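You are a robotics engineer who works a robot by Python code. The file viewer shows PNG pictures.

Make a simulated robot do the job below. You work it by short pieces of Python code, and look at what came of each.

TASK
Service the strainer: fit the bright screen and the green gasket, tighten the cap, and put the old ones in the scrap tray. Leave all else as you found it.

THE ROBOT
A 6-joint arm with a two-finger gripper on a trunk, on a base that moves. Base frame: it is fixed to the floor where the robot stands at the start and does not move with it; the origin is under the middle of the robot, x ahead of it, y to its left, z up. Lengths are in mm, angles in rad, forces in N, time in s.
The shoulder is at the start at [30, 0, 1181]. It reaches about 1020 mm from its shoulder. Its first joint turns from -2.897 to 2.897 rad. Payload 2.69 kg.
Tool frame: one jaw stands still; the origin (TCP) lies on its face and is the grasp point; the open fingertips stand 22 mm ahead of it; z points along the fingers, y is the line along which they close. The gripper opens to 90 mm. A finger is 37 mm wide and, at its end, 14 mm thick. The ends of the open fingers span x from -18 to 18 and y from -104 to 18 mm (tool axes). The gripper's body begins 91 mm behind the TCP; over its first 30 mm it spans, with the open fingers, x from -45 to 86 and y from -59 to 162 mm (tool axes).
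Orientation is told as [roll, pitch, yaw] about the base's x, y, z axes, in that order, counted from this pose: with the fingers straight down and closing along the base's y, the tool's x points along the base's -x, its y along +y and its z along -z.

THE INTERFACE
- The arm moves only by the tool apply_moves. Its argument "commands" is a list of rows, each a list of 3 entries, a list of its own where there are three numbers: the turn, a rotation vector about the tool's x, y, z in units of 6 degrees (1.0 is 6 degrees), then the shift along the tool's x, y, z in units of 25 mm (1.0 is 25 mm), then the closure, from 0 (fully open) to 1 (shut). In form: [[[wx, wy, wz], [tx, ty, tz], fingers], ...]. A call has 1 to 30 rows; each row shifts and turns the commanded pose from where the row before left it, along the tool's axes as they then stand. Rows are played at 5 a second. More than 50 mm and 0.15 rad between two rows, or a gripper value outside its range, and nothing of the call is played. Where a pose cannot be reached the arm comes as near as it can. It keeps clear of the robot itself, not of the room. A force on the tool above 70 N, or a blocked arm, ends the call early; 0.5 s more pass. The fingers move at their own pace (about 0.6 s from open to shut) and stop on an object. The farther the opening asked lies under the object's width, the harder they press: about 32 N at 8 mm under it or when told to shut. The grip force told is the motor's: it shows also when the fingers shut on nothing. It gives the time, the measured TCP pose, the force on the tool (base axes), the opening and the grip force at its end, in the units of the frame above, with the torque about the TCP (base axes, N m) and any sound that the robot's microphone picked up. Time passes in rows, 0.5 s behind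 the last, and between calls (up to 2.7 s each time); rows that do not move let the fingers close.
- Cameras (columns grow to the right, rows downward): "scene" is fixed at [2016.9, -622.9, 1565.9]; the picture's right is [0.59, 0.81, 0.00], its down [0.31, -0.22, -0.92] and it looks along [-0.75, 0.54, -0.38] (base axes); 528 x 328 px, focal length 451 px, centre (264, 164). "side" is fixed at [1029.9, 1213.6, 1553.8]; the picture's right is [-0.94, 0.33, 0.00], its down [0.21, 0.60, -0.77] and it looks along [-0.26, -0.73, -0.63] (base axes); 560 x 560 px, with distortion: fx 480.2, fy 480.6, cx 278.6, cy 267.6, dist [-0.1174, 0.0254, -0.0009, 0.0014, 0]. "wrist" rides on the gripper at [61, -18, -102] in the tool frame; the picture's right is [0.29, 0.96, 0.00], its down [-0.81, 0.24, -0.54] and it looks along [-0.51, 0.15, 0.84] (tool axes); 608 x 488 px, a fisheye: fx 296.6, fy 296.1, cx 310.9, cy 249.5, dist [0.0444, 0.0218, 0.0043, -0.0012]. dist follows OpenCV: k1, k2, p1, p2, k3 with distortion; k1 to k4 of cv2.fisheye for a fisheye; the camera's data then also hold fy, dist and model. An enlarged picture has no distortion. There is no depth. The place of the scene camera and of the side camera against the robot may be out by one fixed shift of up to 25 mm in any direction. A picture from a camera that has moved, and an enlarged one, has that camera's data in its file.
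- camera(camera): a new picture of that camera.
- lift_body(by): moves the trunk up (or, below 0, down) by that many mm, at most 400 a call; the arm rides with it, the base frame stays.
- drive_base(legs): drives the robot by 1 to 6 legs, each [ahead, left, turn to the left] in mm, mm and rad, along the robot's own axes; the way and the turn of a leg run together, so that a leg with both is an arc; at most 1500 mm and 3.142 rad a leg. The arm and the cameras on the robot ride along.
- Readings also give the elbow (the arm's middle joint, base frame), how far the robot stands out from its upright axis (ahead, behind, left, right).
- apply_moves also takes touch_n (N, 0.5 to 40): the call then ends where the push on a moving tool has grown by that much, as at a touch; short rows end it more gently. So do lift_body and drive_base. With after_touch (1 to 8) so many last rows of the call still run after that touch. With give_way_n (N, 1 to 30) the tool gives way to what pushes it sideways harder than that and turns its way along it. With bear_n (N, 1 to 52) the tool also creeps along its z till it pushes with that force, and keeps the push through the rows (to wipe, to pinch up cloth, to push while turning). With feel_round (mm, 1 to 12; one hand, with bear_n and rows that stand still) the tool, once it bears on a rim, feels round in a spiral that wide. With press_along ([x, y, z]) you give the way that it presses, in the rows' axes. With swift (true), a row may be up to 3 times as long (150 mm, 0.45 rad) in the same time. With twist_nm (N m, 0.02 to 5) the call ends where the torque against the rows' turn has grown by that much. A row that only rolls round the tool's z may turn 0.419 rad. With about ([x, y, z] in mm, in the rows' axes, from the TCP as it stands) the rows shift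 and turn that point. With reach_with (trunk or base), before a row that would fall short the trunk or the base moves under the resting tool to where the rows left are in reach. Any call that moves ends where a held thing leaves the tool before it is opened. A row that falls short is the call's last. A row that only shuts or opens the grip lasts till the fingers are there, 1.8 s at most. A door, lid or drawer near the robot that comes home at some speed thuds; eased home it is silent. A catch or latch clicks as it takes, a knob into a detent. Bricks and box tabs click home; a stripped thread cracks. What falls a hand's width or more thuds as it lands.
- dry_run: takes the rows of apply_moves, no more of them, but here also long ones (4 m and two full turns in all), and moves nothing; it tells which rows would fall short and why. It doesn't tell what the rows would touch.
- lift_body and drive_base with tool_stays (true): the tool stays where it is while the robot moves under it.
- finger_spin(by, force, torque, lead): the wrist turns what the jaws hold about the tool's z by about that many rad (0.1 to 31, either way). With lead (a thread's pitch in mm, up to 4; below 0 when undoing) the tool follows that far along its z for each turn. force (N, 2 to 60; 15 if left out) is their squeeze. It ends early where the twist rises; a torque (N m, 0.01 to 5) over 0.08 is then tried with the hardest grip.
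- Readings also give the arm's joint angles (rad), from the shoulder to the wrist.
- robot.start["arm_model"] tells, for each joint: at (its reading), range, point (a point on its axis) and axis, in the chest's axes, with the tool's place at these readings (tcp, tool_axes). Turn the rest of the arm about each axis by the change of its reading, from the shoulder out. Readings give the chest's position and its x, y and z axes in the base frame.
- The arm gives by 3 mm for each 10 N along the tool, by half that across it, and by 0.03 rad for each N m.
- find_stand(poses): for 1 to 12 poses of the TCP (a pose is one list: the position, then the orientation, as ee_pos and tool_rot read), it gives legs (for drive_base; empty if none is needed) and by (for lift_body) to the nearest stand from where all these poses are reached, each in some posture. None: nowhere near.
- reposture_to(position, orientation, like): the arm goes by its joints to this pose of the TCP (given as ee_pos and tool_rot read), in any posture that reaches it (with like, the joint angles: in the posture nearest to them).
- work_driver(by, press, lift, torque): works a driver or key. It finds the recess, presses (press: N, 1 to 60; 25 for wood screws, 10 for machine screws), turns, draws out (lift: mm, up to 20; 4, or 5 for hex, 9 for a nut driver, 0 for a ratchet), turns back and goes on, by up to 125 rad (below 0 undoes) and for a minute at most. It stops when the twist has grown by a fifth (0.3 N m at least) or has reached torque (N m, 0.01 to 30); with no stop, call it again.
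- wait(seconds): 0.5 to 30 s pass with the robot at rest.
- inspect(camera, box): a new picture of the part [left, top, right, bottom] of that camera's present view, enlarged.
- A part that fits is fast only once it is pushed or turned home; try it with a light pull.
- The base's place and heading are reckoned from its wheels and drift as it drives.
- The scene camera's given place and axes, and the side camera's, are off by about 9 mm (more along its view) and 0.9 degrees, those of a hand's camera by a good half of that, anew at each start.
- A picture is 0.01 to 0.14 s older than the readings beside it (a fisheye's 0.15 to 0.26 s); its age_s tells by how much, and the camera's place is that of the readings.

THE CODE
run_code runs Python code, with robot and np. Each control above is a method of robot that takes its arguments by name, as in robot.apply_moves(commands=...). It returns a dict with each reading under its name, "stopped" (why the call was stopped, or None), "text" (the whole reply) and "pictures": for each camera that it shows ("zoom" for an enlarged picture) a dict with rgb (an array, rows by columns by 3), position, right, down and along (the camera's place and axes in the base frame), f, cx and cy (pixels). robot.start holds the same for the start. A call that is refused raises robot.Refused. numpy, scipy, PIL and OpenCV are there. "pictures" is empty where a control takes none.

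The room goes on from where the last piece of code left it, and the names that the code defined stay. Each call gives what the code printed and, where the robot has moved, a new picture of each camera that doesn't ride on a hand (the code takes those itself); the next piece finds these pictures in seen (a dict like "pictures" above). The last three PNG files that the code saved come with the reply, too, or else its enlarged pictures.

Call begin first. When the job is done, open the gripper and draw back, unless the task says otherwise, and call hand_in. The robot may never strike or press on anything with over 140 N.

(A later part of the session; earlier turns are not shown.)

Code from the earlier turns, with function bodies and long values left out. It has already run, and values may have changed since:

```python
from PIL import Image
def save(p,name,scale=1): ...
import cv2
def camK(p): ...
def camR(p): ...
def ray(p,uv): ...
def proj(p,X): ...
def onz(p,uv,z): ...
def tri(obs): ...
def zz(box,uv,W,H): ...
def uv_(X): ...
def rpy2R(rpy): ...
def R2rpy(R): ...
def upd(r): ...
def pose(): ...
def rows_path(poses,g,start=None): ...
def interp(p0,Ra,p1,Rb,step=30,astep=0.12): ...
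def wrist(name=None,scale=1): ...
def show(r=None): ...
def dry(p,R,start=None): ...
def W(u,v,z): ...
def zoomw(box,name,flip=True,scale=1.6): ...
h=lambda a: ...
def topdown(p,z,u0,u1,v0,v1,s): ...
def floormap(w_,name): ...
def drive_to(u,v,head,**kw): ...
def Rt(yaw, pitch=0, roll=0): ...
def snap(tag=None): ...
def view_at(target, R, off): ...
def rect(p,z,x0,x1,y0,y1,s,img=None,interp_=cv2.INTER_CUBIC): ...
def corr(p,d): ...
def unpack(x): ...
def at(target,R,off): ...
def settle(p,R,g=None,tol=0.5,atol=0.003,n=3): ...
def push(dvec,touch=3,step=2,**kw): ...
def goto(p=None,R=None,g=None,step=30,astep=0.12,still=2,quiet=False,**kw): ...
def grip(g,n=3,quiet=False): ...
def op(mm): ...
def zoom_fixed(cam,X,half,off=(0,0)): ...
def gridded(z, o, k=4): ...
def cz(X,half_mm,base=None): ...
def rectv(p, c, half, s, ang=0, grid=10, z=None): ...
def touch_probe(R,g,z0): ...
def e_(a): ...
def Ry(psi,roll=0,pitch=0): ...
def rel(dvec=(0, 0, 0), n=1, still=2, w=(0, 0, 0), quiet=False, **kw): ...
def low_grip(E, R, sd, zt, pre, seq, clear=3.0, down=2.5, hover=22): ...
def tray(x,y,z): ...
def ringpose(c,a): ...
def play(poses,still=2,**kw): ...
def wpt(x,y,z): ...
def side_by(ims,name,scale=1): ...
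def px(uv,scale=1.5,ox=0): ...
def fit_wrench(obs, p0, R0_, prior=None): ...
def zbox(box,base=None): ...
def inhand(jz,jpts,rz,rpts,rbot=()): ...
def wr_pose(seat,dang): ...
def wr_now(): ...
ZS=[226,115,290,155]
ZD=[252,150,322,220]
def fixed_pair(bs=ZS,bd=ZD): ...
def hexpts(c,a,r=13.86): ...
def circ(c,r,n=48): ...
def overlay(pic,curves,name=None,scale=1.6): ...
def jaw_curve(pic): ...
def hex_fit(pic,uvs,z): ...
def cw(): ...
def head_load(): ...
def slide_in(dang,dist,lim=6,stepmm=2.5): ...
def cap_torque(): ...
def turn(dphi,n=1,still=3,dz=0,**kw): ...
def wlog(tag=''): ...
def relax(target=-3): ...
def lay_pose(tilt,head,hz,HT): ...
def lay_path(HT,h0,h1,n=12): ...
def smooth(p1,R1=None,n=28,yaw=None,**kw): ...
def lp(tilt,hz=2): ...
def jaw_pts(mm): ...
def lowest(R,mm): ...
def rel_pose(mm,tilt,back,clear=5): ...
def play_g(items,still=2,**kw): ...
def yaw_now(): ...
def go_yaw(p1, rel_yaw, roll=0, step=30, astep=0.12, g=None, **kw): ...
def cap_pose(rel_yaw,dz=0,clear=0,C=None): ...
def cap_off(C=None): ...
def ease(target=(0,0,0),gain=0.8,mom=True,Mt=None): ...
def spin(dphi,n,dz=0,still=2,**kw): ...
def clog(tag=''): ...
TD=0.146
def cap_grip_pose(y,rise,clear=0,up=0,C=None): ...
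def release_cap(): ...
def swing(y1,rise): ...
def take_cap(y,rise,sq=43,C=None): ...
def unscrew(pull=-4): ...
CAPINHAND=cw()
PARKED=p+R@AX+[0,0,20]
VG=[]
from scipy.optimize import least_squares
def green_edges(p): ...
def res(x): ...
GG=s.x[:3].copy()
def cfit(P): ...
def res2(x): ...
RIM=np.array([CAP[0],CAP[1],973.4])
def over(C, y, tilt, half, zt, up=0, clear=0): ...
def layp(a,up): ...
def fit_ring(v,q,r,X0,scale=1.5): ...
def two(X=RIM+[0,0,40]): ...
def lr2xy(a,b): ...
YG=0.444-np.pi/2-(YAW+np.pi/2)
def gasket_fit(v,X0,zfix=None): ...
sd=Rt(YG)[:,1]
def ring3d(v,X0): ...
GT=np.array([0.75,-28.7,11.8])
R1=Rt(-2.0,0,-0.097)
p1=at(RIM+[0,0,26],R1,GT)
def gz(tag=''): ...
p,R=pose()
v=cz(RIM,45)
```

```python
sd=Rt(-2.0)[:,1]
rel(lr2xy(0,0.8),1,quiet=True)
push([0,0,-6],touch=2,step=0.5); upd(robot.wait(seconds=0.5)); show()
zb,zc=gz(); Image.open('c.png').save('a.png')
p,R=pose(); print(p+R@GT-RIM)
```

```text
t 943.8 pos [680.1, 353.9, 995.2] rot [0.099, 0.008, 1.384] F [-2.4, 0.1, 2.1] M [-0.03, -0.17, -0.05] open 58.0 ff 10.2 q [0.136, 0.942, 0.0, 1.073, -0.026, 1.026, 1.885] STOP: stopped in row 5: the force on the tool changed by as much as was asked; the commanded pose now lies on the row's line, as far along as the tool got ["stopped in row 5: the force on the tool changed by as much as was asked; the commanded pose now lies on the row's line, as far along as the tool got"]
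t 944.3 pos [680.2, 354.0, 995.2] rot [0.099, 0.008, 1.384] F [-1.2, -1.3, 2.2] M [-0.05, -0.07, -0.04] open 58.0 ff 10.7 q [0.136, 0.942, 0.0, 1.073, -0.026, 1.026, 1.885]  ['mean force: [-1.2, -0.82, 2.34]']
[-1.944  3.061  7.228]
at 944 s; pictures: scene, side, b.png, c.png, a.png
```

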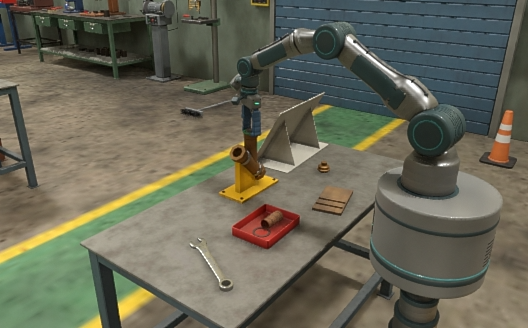

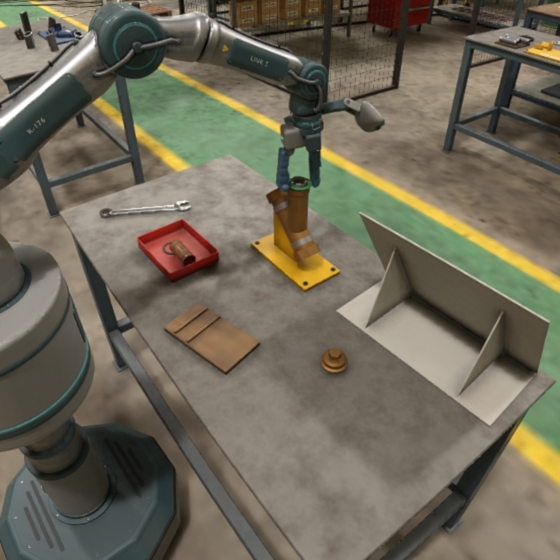

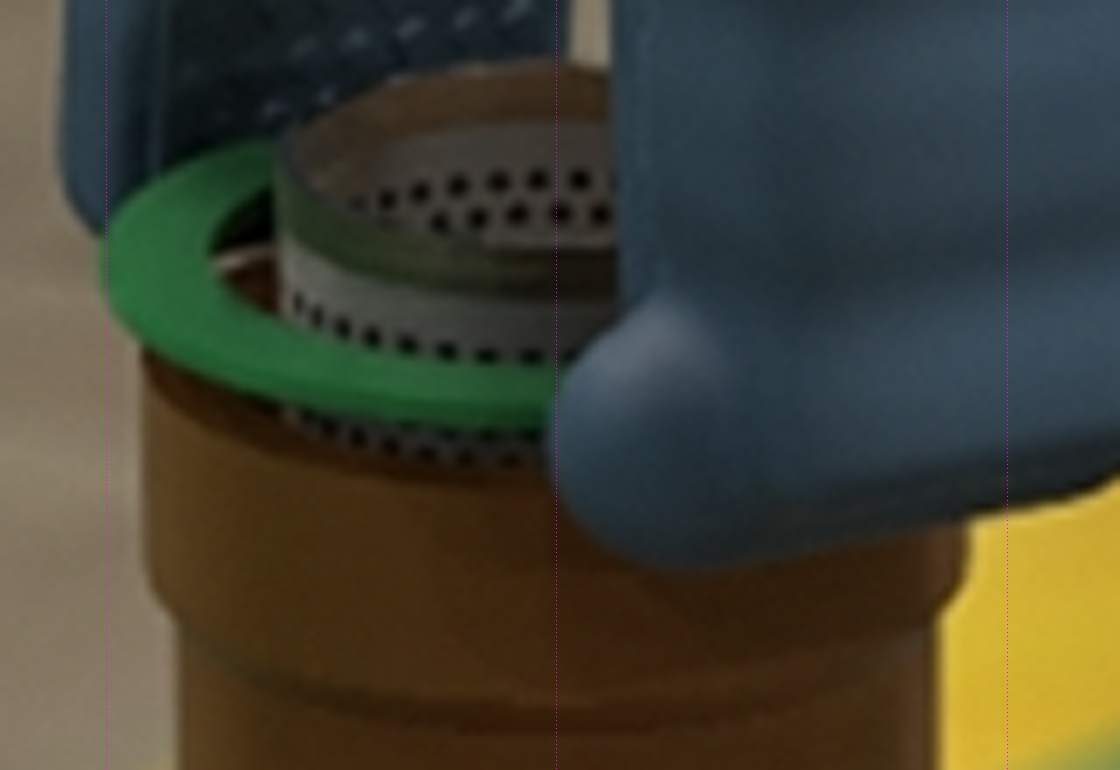

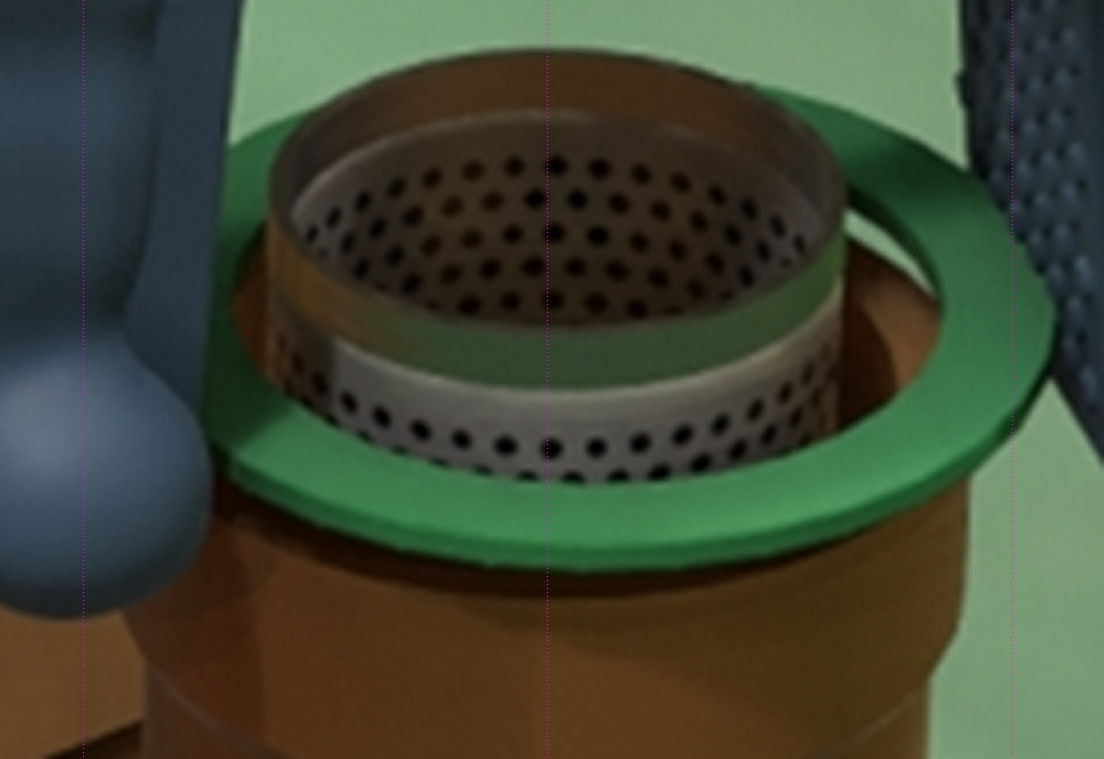

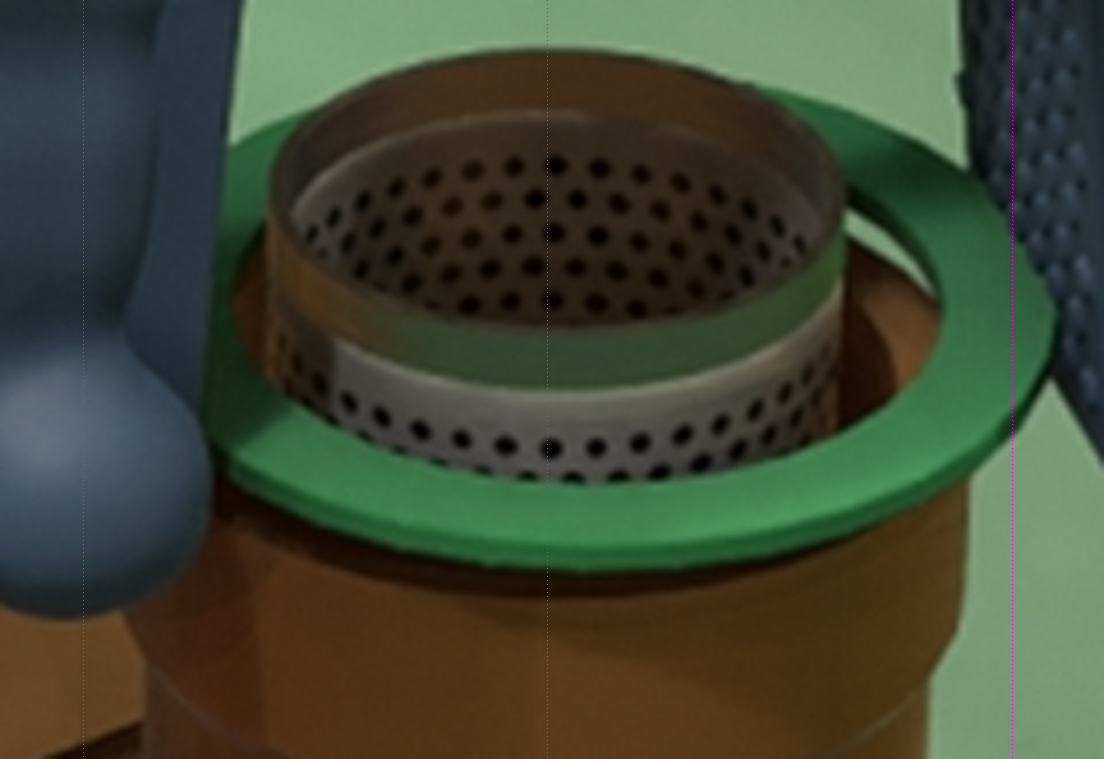

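```python
rel(-1.6*sd+[0,0,0.5],2)
push([0,0,-6],touch=2,step=0.5); upd(robot.wait(seconds=0.5)); show()
zb,zc=gz()
p,R=pose(); print(p+R@GT-RIM)
```

```text
t 945.2 pos [682.2, 353.0, 993.7] rot [0.1, 0.006, 1.386] F [0.3, 0.8, -0.6] M [0.0, 0.0, 0.02] open 58.0 ff 10.5 q [0.134, 0.935, 0.0, 1.091, -0.028, 1.014, 1.887]  ['mean force: [-0.15, 0.2, 0.06]']
t 947.8 pos [681.7, 353.0, 991.5] rot [0.098, 0.006, 1.385] F [0.5, -0.3, 2.3] M [0.01, -0.08, -0.02] open 58.0 ff 10.7 q [0.136, 0.941, 0.0, 1.087, -0.028, 1.016, 1.887] STOP: stopped in row 10: the force on the tool changed by as much as was asked; the commanded pose now lies on the row's line, as far along as the tool got ["stopped in row 10: the force on the tool changed by as much as was asked; the commanded pose now lies on the row's line, as far along as the tool got"]
t 948.3 pos [681.7, 353.0, 991.5] rot [0.098, 0.006, 1.385] F [-0.7, -0.6, 1.9] M [0.02, -0.07, -0.04] open 58.0 ff 10.9 q [0.136, 0.941, 0.0, 1.087, -0.028, 1.014, 1.887]  ['mean force: [-0.32, -0.04, 1.39]']
[-0.419  2.114  3.553]
at 948 s; pictures: scene, side, b.png, c.png
```

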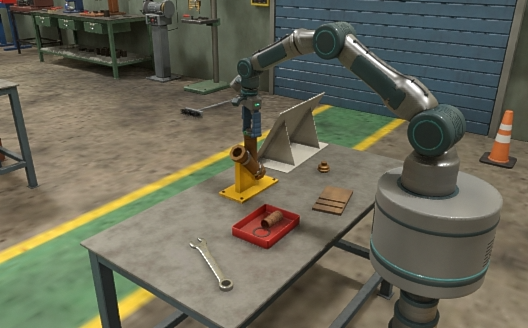

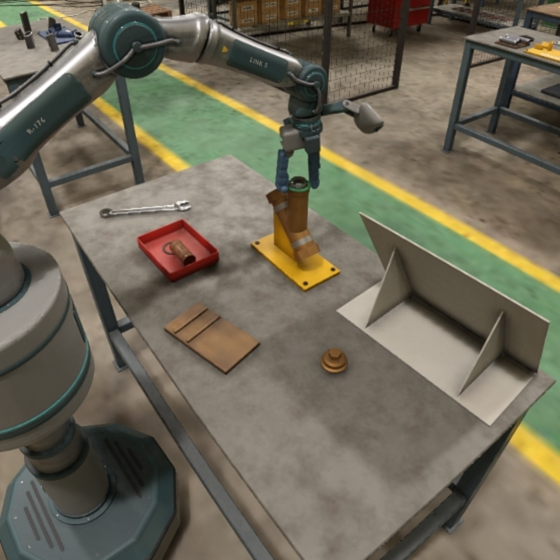

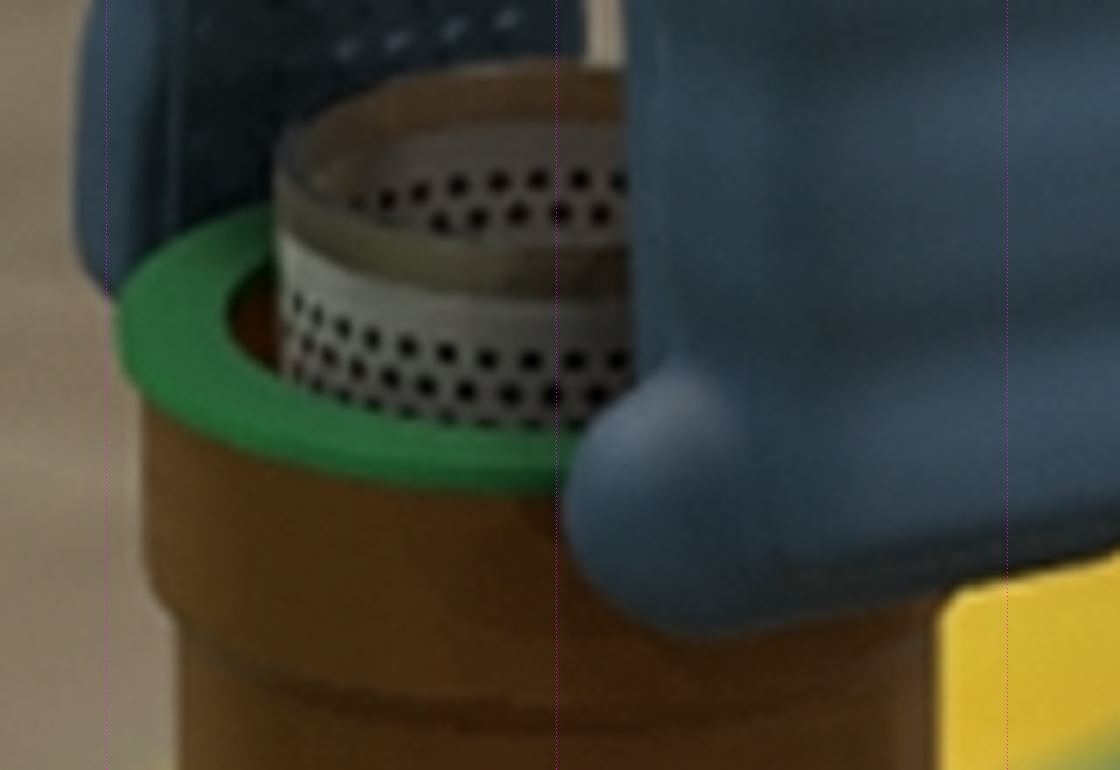

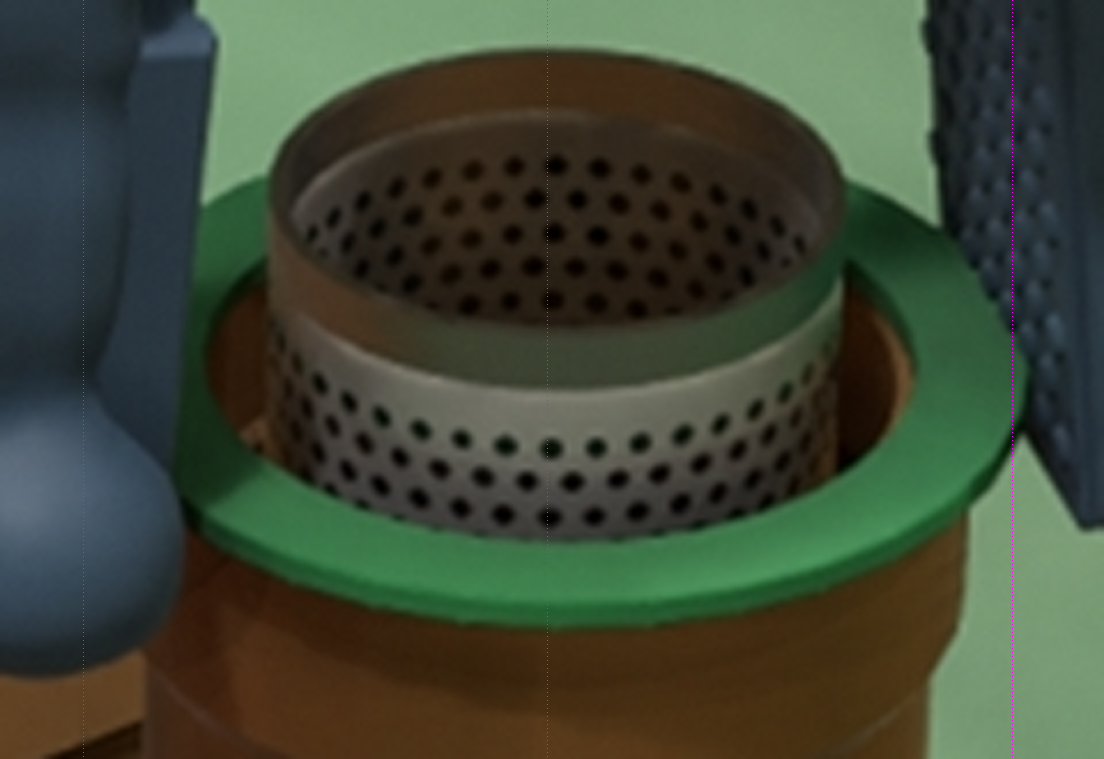

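```python
xd=Rt(-2.0)[:,0]
def gmeas(zb,zc):
    # offsets (mm) to the right in the scene and side pictures, from the gasket's visible outer edge
    def mask(z):
        a=z['rgb'].astype(float); return a[...,1]/(a[...,0]+1)
    m=cv2.resize(mask(zb)[125:175,125:165],None,fx=8,fy=8,interpolation=cv2.INTER_LINEAR)>1.7
    xl=125+np.where(m.sum(0)>8)[0].min()/8
    m=cv2.resize(mask(zc)[255:310,430:490],None,fx=8,fy=8,interpolation=cv2.INTER_LINEAR)>1.85
    xr=430+np.where(m.sum(0)>8)[0].max()/8
    a,b=(xl-(204.5-64.3))/2.1,(xr-470)/3.3; d=lr2xy(a,b); return np.round([a,b,d@sd,d@xd],2)
print(gmeas(zb,zc))
rel(0.8*xd+[0,0,0.15],2)
zb,zc=gz(); print(gmeas(zb,zc))
```

```text
[ 0.98  1.4   1.16 -1.65]
t 949.1 pos [681.2, 352.6, 991.9] rot [0.1, 0.005, 1.385] F [-0.2, 0.4, -0.2] M [0.01, -0.03, 0.01] open 58.0 ff 10.2 q [0.134, 0.941, 0.0, 1.087, -0.028, 1.014, 1.887]  ['mean force: [-0.14, -0.34, 0.09]']
[ 0.14  1.7   1.58 -0.93]
at 949 s; pictures: scene, side, b.png, c.png
```

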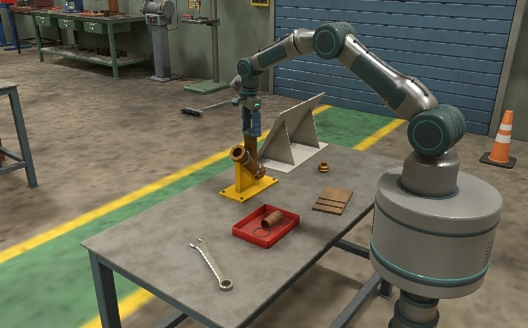

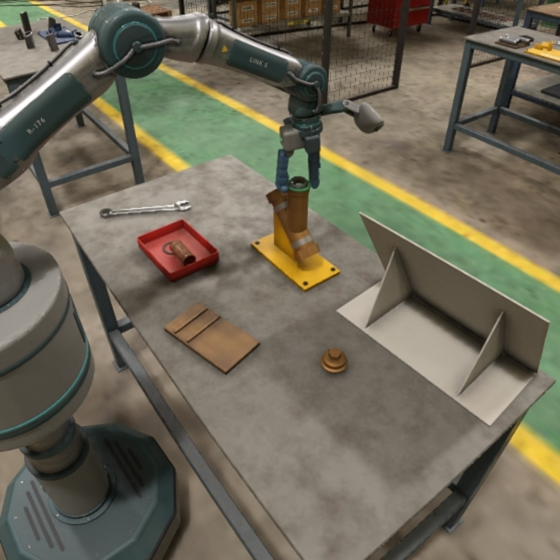

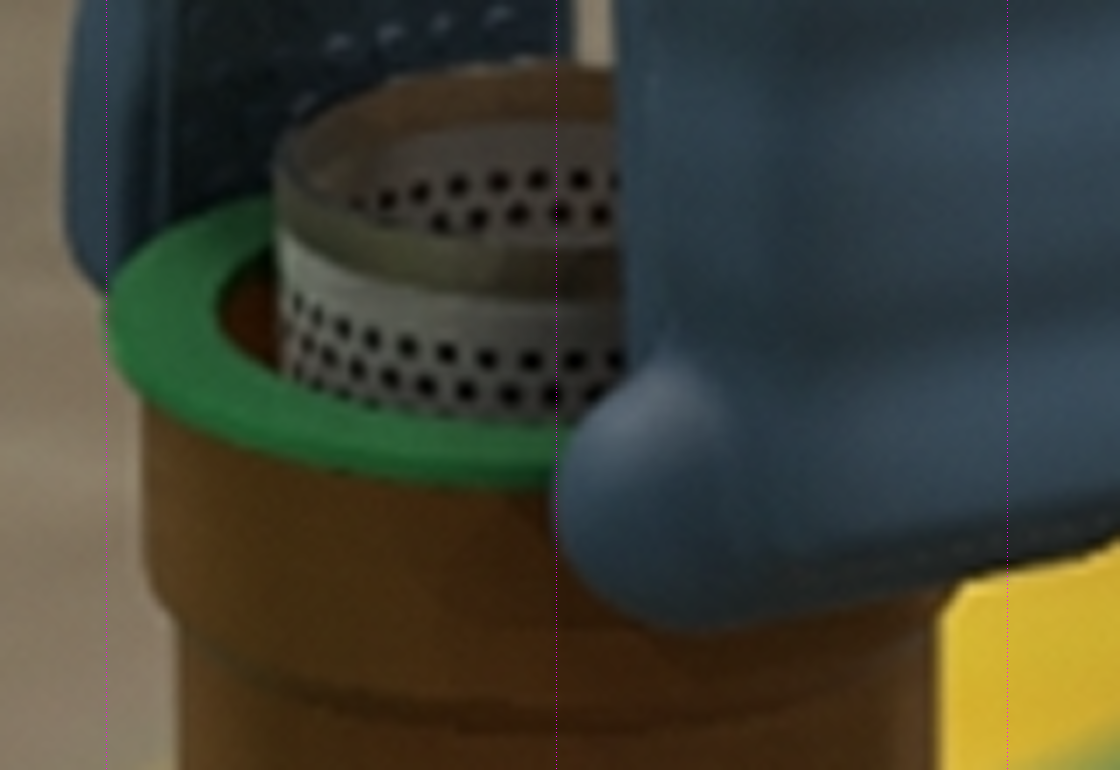

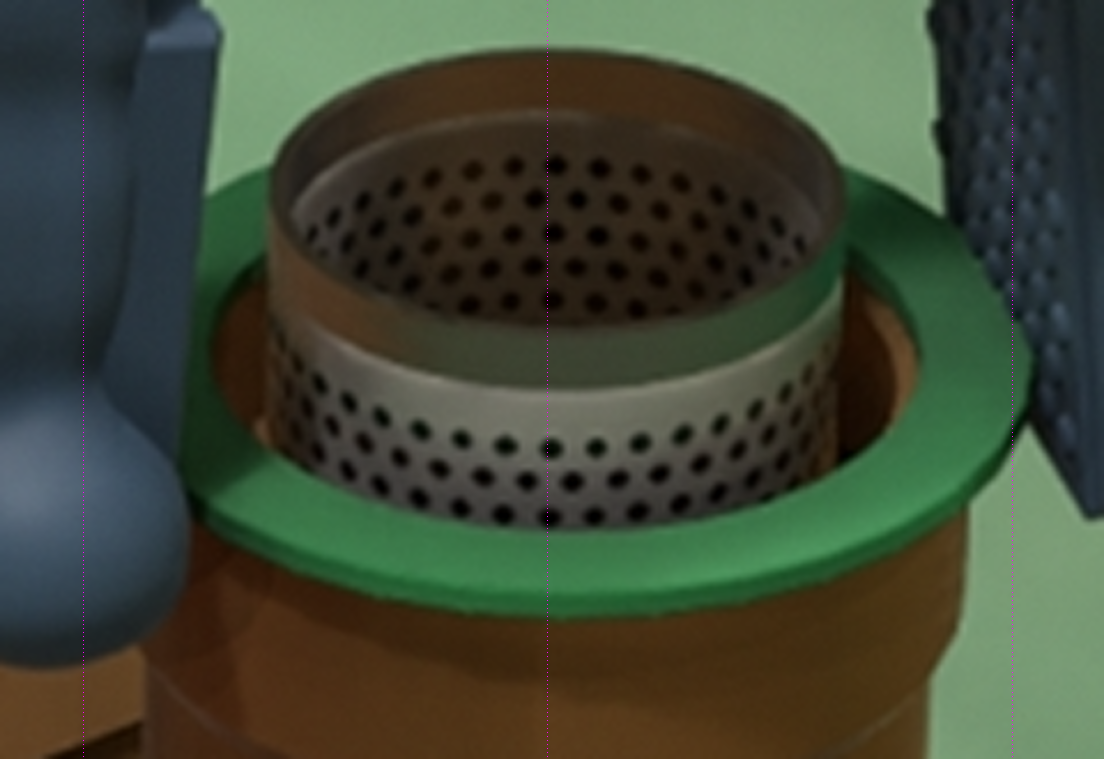

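```python
rel(0.2*xd+[0,0,-0.3],1)
for mm in (58.6,61.8,65): grip(op(mm))
zb,zc=gz(); print(gmeas(zb,zc)); v=cz(RIM,45); save(v,'a.png',1.4)
```

```text
t 949.8 pos [679.3, 351.2, 990.5] rot [0.099, 0.007, 1.387] F [-0.4, 1.2, 2.0] M [0.0, -0.09, 0.02] open 58.0 ff 10.8 q [0.134, 0.944, 0.0, 1.079, -0.026, 1.019, 1.887]  ['mean force: [0.64, 0.27, 1.27]']
t 950.8 pos [680.2, 352.9, 990.0] rot [0.101, 0.0, 1.388] F [-0.5, 0.3, -0.3] M [0.0, -0.01, -0.01] open 58.5 ff 0.4 q [0.133, 0.942, 0.0, 1.086, -0.033, 1.016, 1.89]  ['mean force: [-0.06, 0.15, 0.58]']
t 951.8 pos [680.8, 353.3, 988.7] rot [0.098, 0.002, 1.389] F [0.9, 0.1, 0.5] M [0.0, 0.02, 0.0] open 62.1 ff 0.0 q [0.134, 0.944, 0.0, 1.084, -0.031, 1.018, 1.888]  ['mean force: [0.23, -0.07, 0.0]']
t 952.6 pos [680.1, 353.0, 991.1] rot [0.097, 0.002, 1.389] F [0.6, -0.3, 0.0] M [0.03, -0.02, 0.0] open 65.1 ff 0.1 q [0.133, 0.946, 0.0, 1.077, -0.031, 1.021, 1.89]  ['mean force: [-0.13, 0.37, 0.28]']
[ 0.14  0.8   0.73 -0.51]
at 953 s; pictures: scene, side, b.png, c.png, a.png
```

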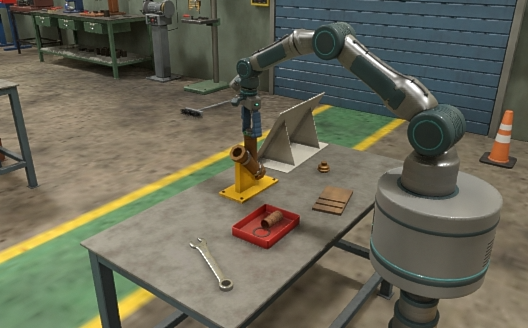

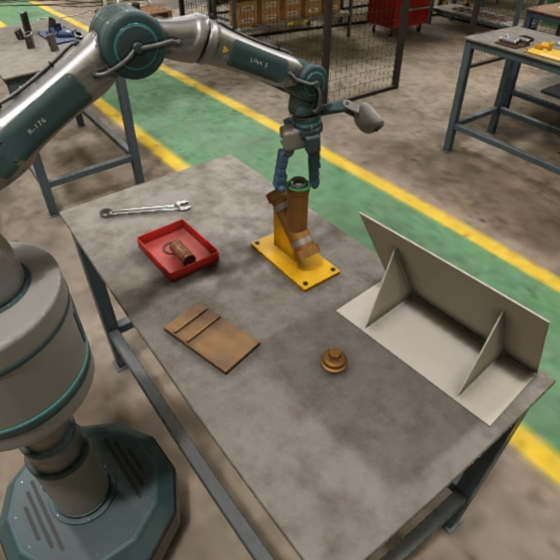

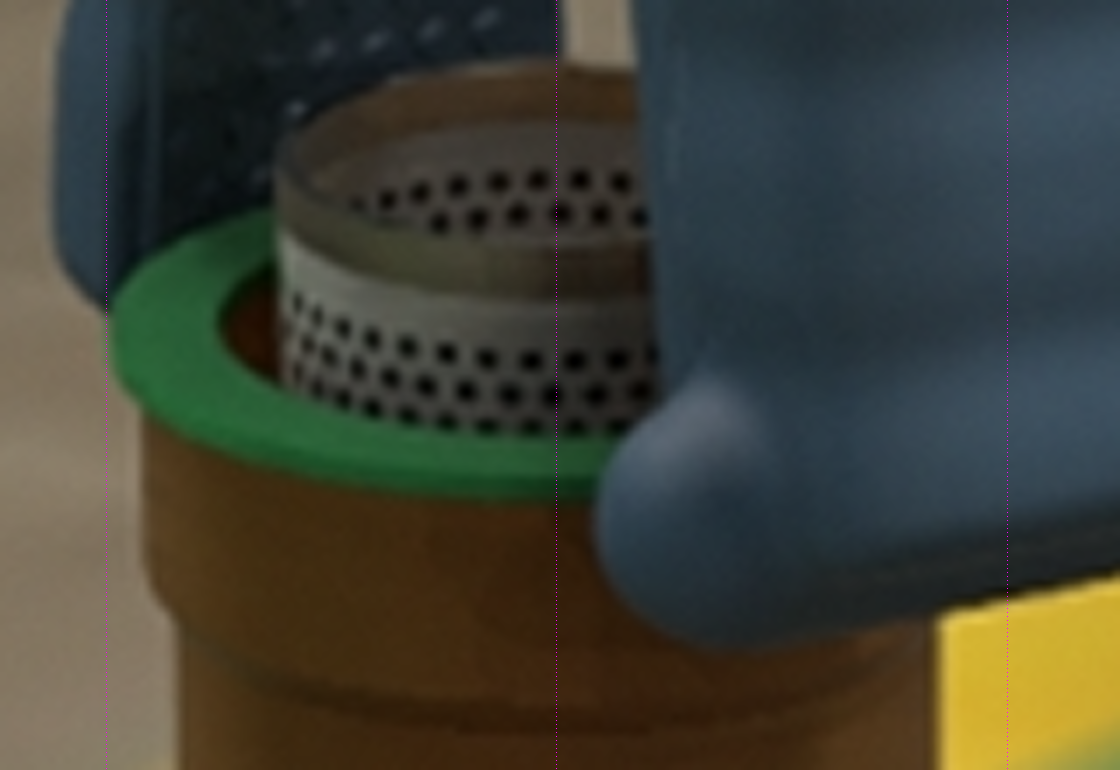

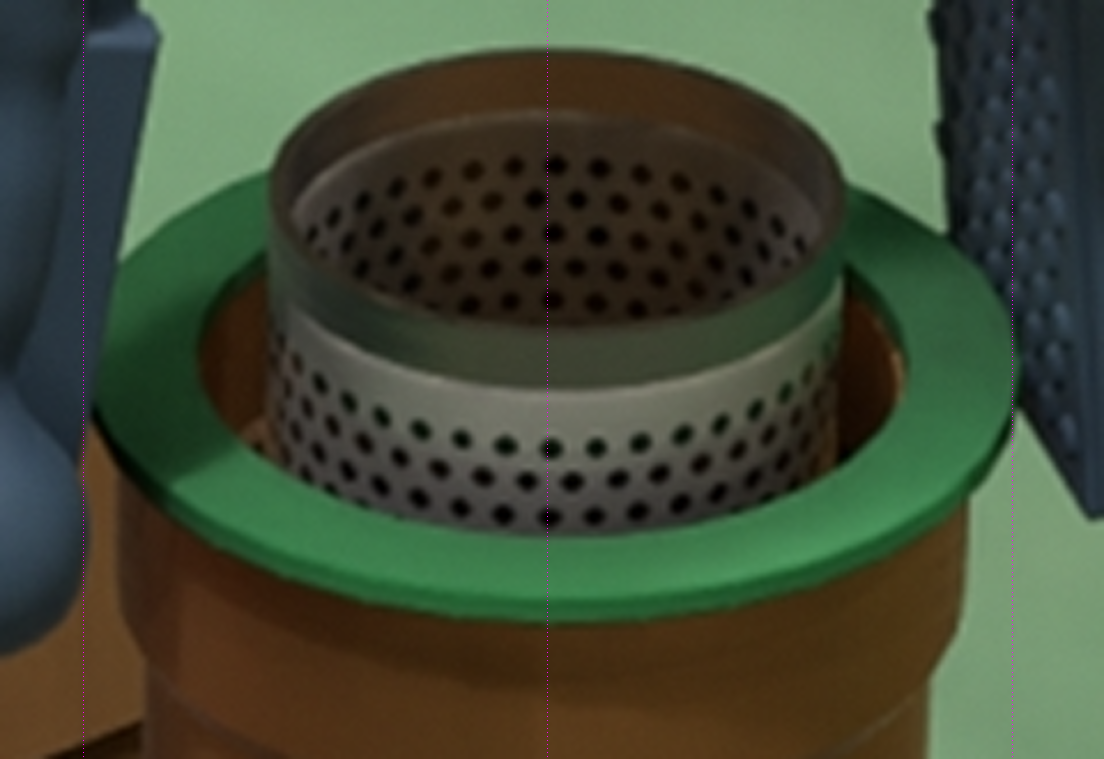

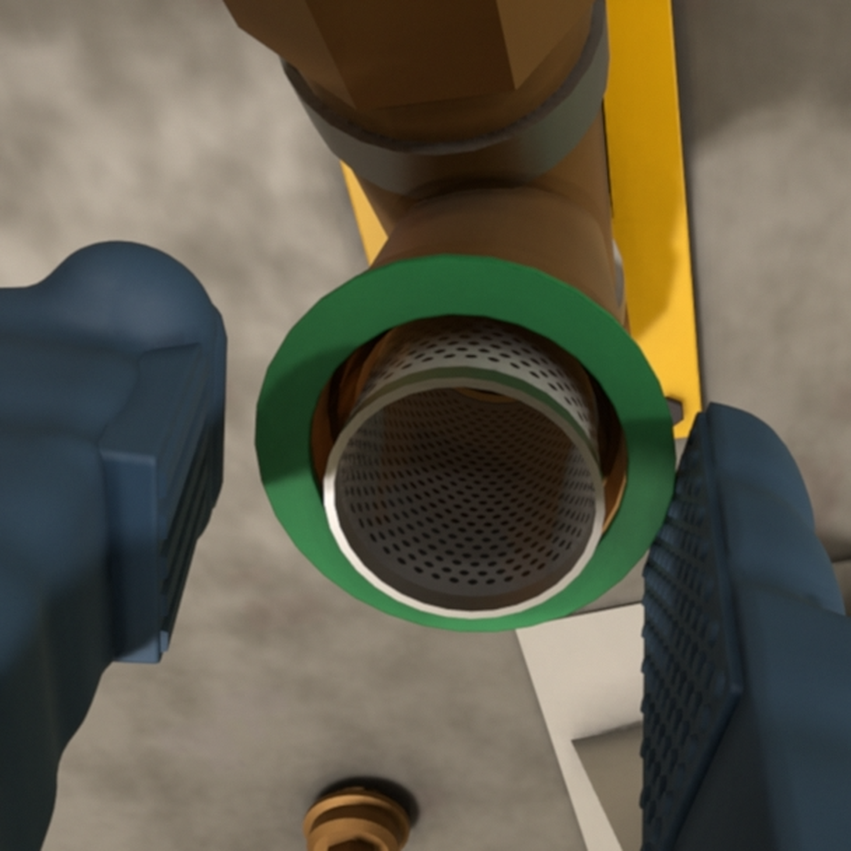

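```python
grip(op(72),2,quiet=True); rel(3.5*sd,3,quiet=True); rel([0,0,50],8)
zb,zc=gz(); print(gmeas(zb,zc)); GREF_B,GREF_C=zb,zc
p,R=pose(); goto(p+[0,0,25],quiet=True)
p1,R1=cap_grip_pose(0,0,3,280,C=PARKED); go_yaw(p1,0,-TD,g=op(59))
p1,R1=cap_grip_pose(0,0,3,30,C=PARKED); goto(p1,R1,step=25); settle(p1,R1)
v=cz(PARKED-[0,0,20],45)
overlay(v,[(circ(PARKED-[0,0,18.6],24.5),True,(0,255,0)),(circ(PARKED-[0,0,32],29),True,(0,255,255)),(circ(PARKED,12),True,(0,255,0))],'a.png',1.5)
```

```text
t 956.6 pos [677.3, 352.6, 1041.2] rot [0.097, 0.002, 1.389] F [-0.3, 0.5, 0.1] M [0.02, 0.01, 0.0] open 71.9 ff 0.1 q [0.134, 0.902, 0.0, 1.021, -0.03, 1.122, 1.883]  ['mean force: [0.03, 0.37, 0.81]']
[ 0.56  0.27  0.16 -0.7 ]
t 961.5 pos [798.9, 669.8, 1060.3] rot [0.149, -0.006, -2.888] F [0.7, 0.9, -0.5] M [-0.02, -0.02, 0.03] open 58.7 ff 0.1 q [0.667, 0.773, 0.0, 1.22, 0.127, 1.237, -0.717]  ['mean force: [-0.1, 0.27, 0.04]']
t 964.0 pos [799.3, 669.6, 813.4] rot [0.147, 0.005, -2.889] F [0.8, -0.6, 0.7] M [0.03, -0.01, -0.02] open 58.7 ff 0.0 q [0.663, 1.126, 0.0, 1.244, 0.147, 0.869, -0.764]  ['mean force: [-0.38, -0.19, -0.37]']
at 966 s; pictures: scene, side, b.png, c.png, a.png
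```

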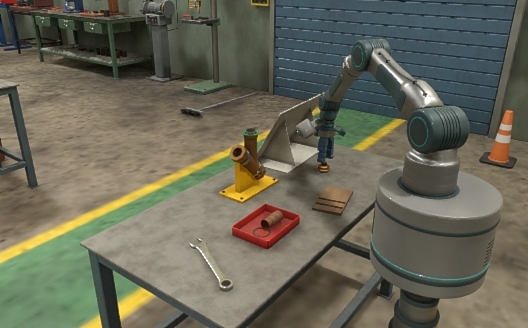

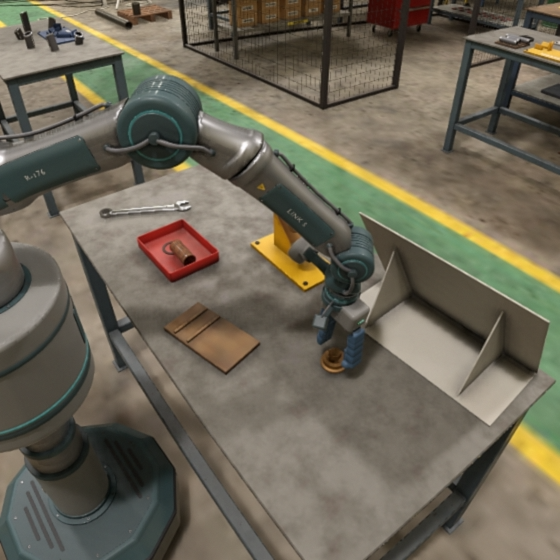

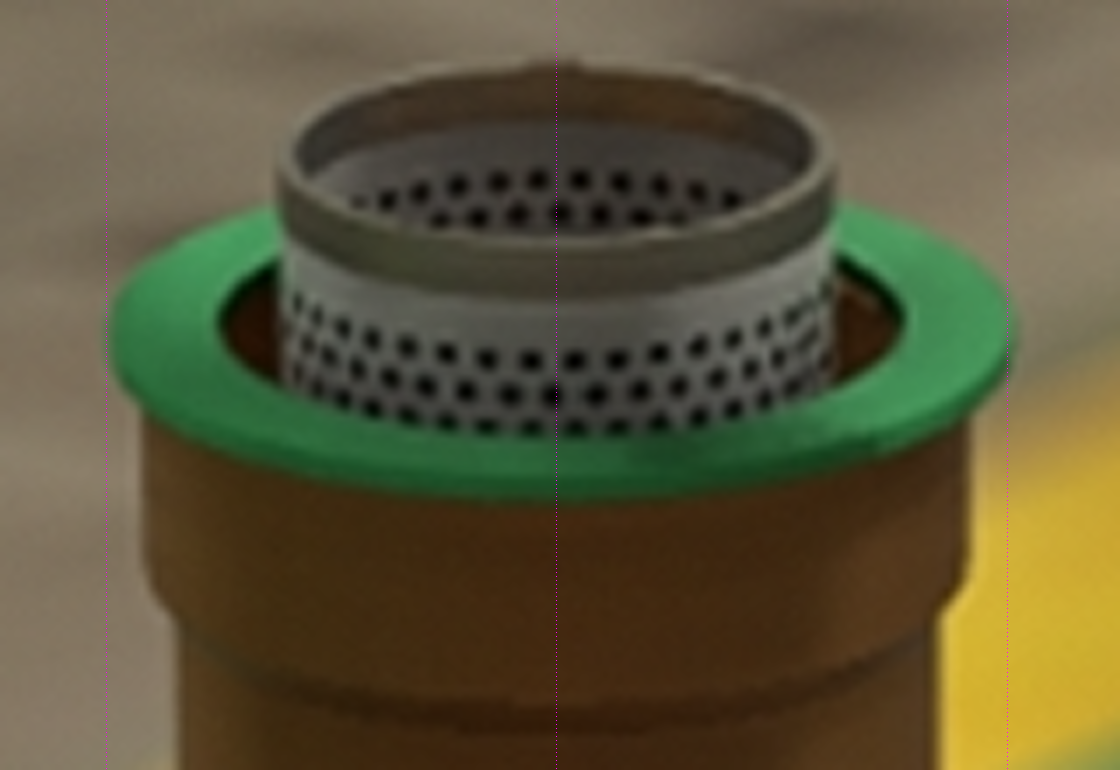

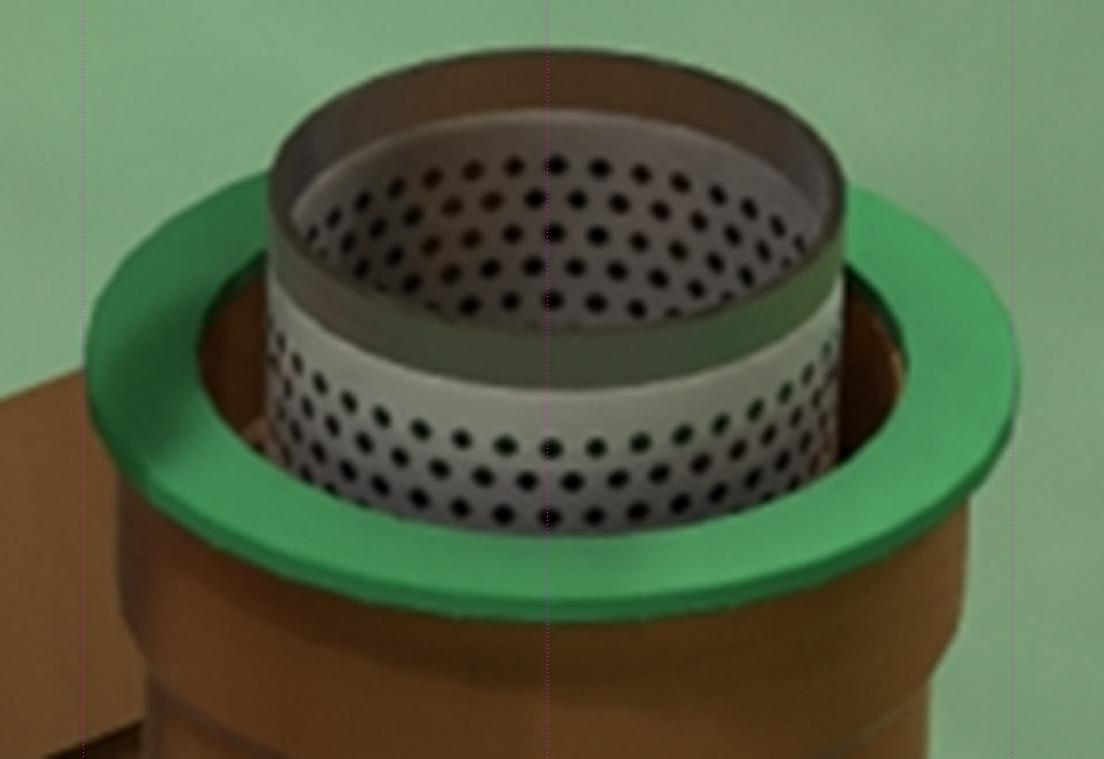

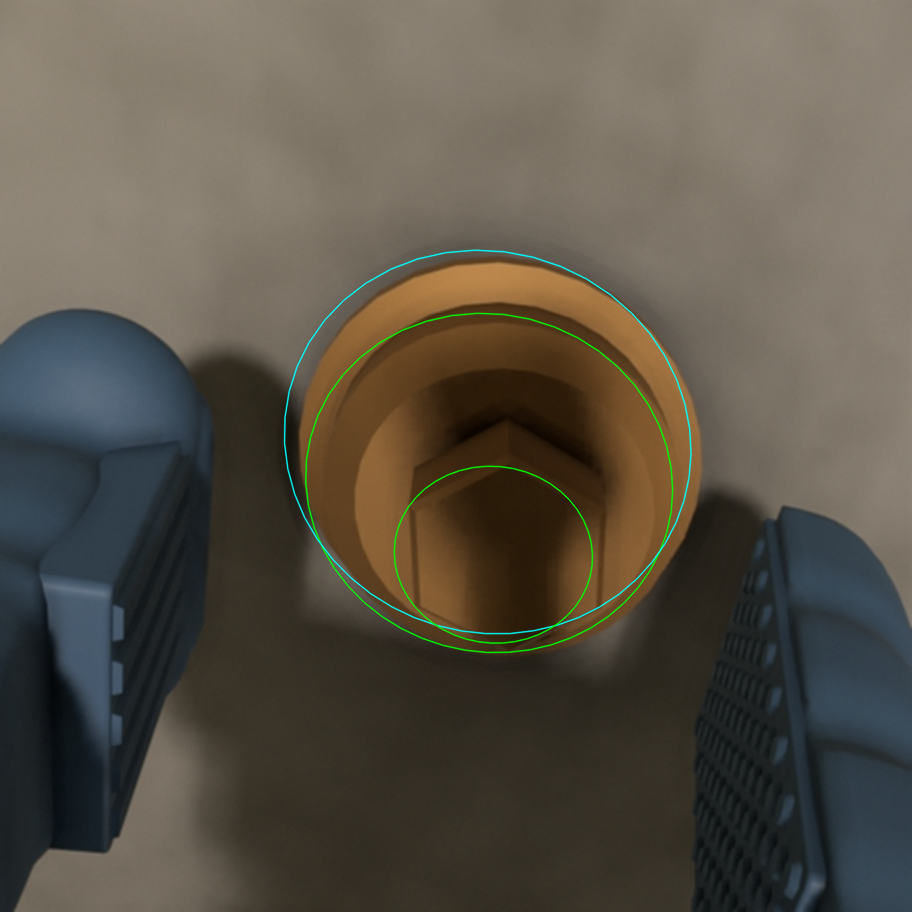

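```python
q=(np.array([(300,440),(702,455),(498,261),(350,322),(650,330)],float)+0.5)/1.5-0.5
c,r_=cfit(onz(v,q,PARKED[2]-32.5)); print(c-PARKED[:2],r_)
PK2=np.array([*c,PARKED[2]])
p1,R1=cap_grip_pose(0,0,3,12,C=PK2); goto(p1,R1,step=5,quiet=True)
p1,R1=cap_grip_pose(0,0,2.5,0,C=PK2); goto(p1,R1,step=2,touch_n=3)
v=cz(PK2-[0,0,20],45)
overlay(v,[(circ(PK2-[0,0,18.6],24.5),True,(0,255,0)),(circ(PK2-[0,0,32.5],29),True,(0,255,255)),(circ(PK2,12),True,(0,255,0))],'a.png',1.5)
save(zoom_fixed('side',PK2-[0,0,20],26,(10,-5)),'c.png',1.5)
```

```text
[-0.474 -2.408] 28.980293760867703
t 969.2 pos [799.5, 665.8, 782.8] rot [0.147, -0.001, -2.888] F [0.1, 0.2, -0.1] M [0.02, -0.01, 0.0] open 58.7 ff 0.0 q [0.661, 1.175, 0.0, 1.232, 0.161, 0.826, -0.777]  ['mean force: [0.07, -0.29, 0.27]']
at 969 s; pictures: scene, side, a.png, c.png
```

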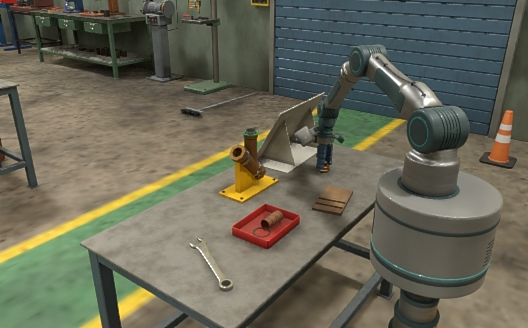

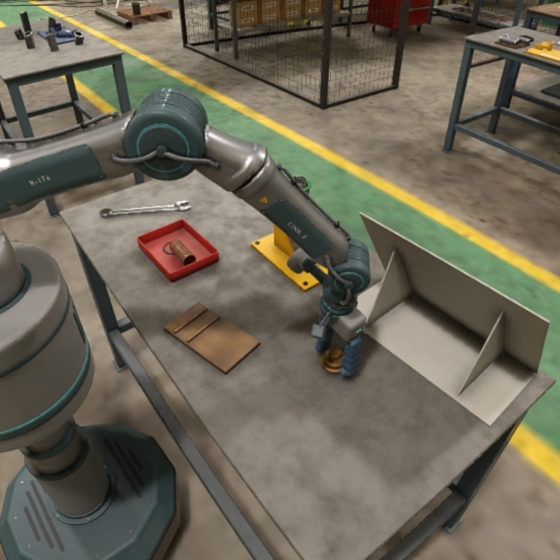

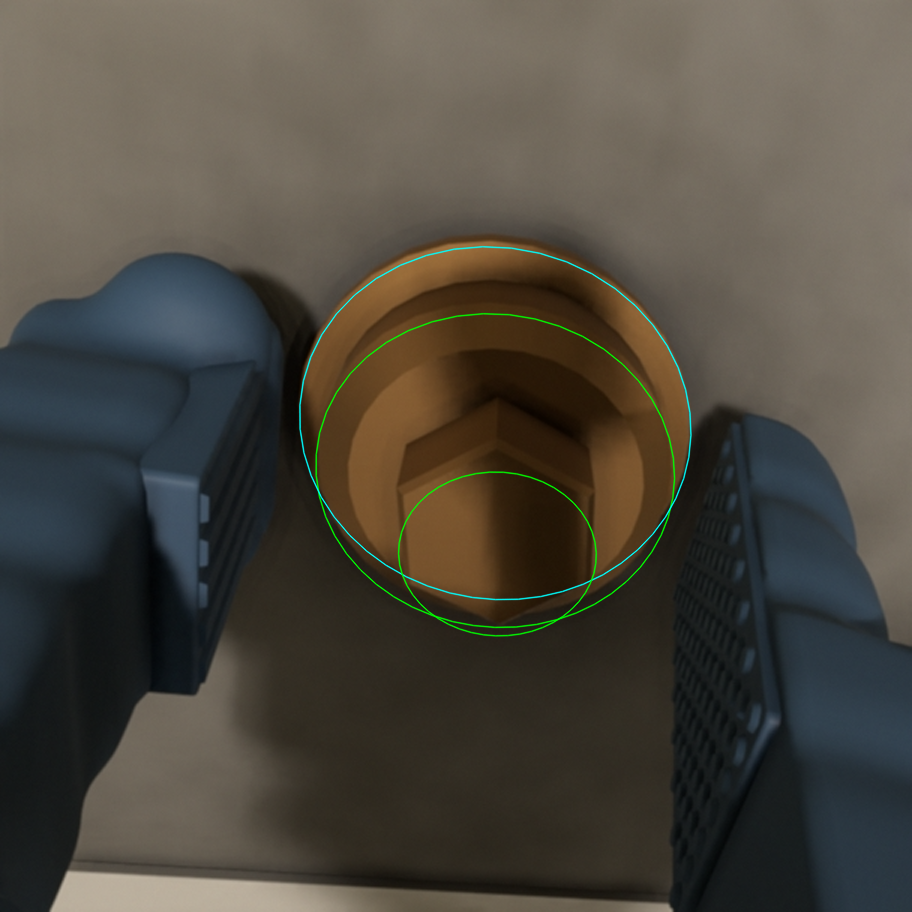

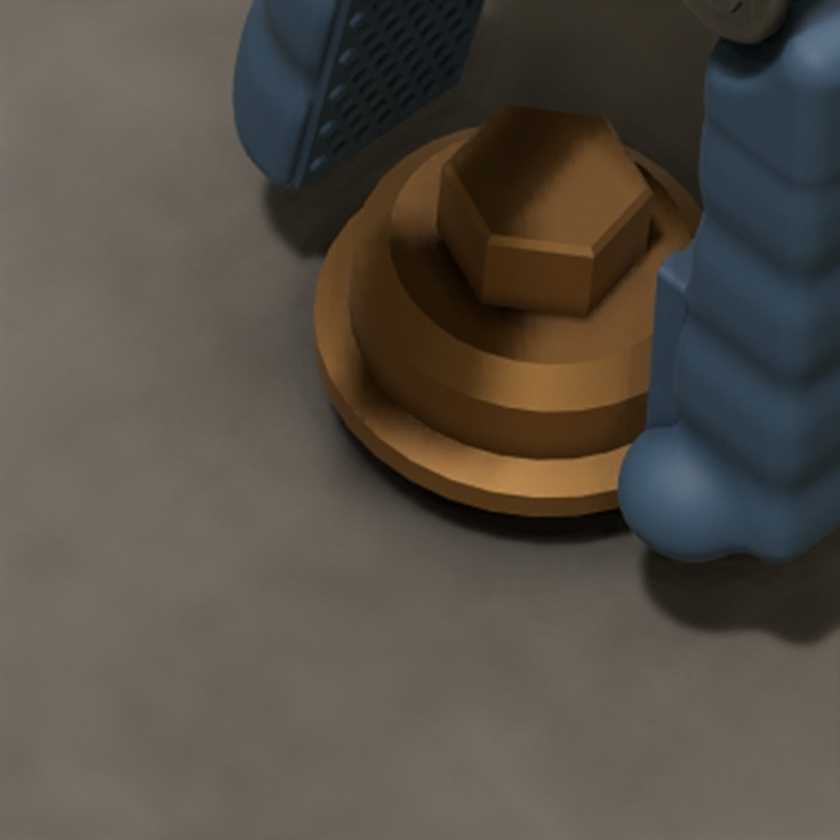

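```python
rel(-2.3*Rt(0)[:,1]+[0,0,-1.3],3,touch_n=3)
for mm in (53,49.5,46,41): grip(op(mm))
rel([0,0,8],4); rel([0,0,40],5)
b=cw(); side_by([CAPINHAND['rgb'][130:320,150:380],b['rgb'][130:320,150:380]],'a.png',2.8)
```

```text
t 970.7 pos [798.8, 669.8, 779.8] rot [0.147, -0.001, -2.888] F [-0.1, -0.2, 0.6] M [-0.01, -0.03, 0.0] open 58.7 ff 0.1 q [0.665, 1.183, 0.0, 1.223, 0.161, 0.827, -0.78]  ['mean force: [-0.1, -0.12, 0.29]']
t 971.6 pos [798.8, 669.4, 780.3] rot [0.142, 0.001, -2.894] F [0.7, 0.3, 0.4] M [-0.03, -0.05, 0.03] open 52.7 ff 0.1 q [0.661, 1.18, 0.0, 1.227, 0.154, 0.824, -0.768]  ['mean force: [-0.09, -0.12, -0.08]']
t 972.4 pos [798.4, 669.5, 780.0] rot [0.142, 0.002, -2.894] F [0.1, 0.5, 1.0] M [0.07, 0.0, 0.0] open 49.8 ff 0.2 q [0.661, 1.182, 0.0, 1.223, 0.152, 0.826, -0.764]  ['mean force: [-0.23, 0.2, 0.55]']
t 973.2 pos [798.9, 669.9, 780.2] rot [0.142, 0.002, -2.894] F [0.1, 1.3, 1.4] M [0.07, 0.0, -0.01] open 47.9 ff 7.4 q [0.661, 1.182, 0.0, 1.225, 0.152, 0.826, -0.766]  ['mean force: [0.27, 0.51, 1.16]']
t 974.2 pos [798.8, 670.1, 780.1] rot [0.143, 0.004, -2.893] F [0.0, 1.1, 1.4] M [0.04, -0.01, -0.04] open 47.8 ff 26.7 q [0.661, 1.183, 0.0, 1.222, 0.15, 0.829, -0.763]  ['mean force: [0.85, 1.0, 1.58]']
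t 975.5 pos [798.1, 668.1, 789.9] rot [0.144, 0.004, -2.893] F [0.6, 0.1, -1.5] M [-0.04, 0.0, -0.01] open 47.8 ff 26.0 q [0.661, 1.166, 0.0, 1.234, 0.152, 0.834, -0.764]  ['mean force: [-0.11, 0.26, -1.58]']
t 977.1 pos [798.1, 670.7, 830.2] rot [0.144, 0.004, -2.893] F [-0.1, 0.0, -2.4] M [-0.05, -0.01, 0.0] open 47.8 ff 27.2 q [0.661, 1.091, 0.0, 1.262, 0.147, 0.88, -0.756]  ['mean force: [-0.03, 0.31, -2.02]']
at 977 s; pictures: scene, side, a.png
```

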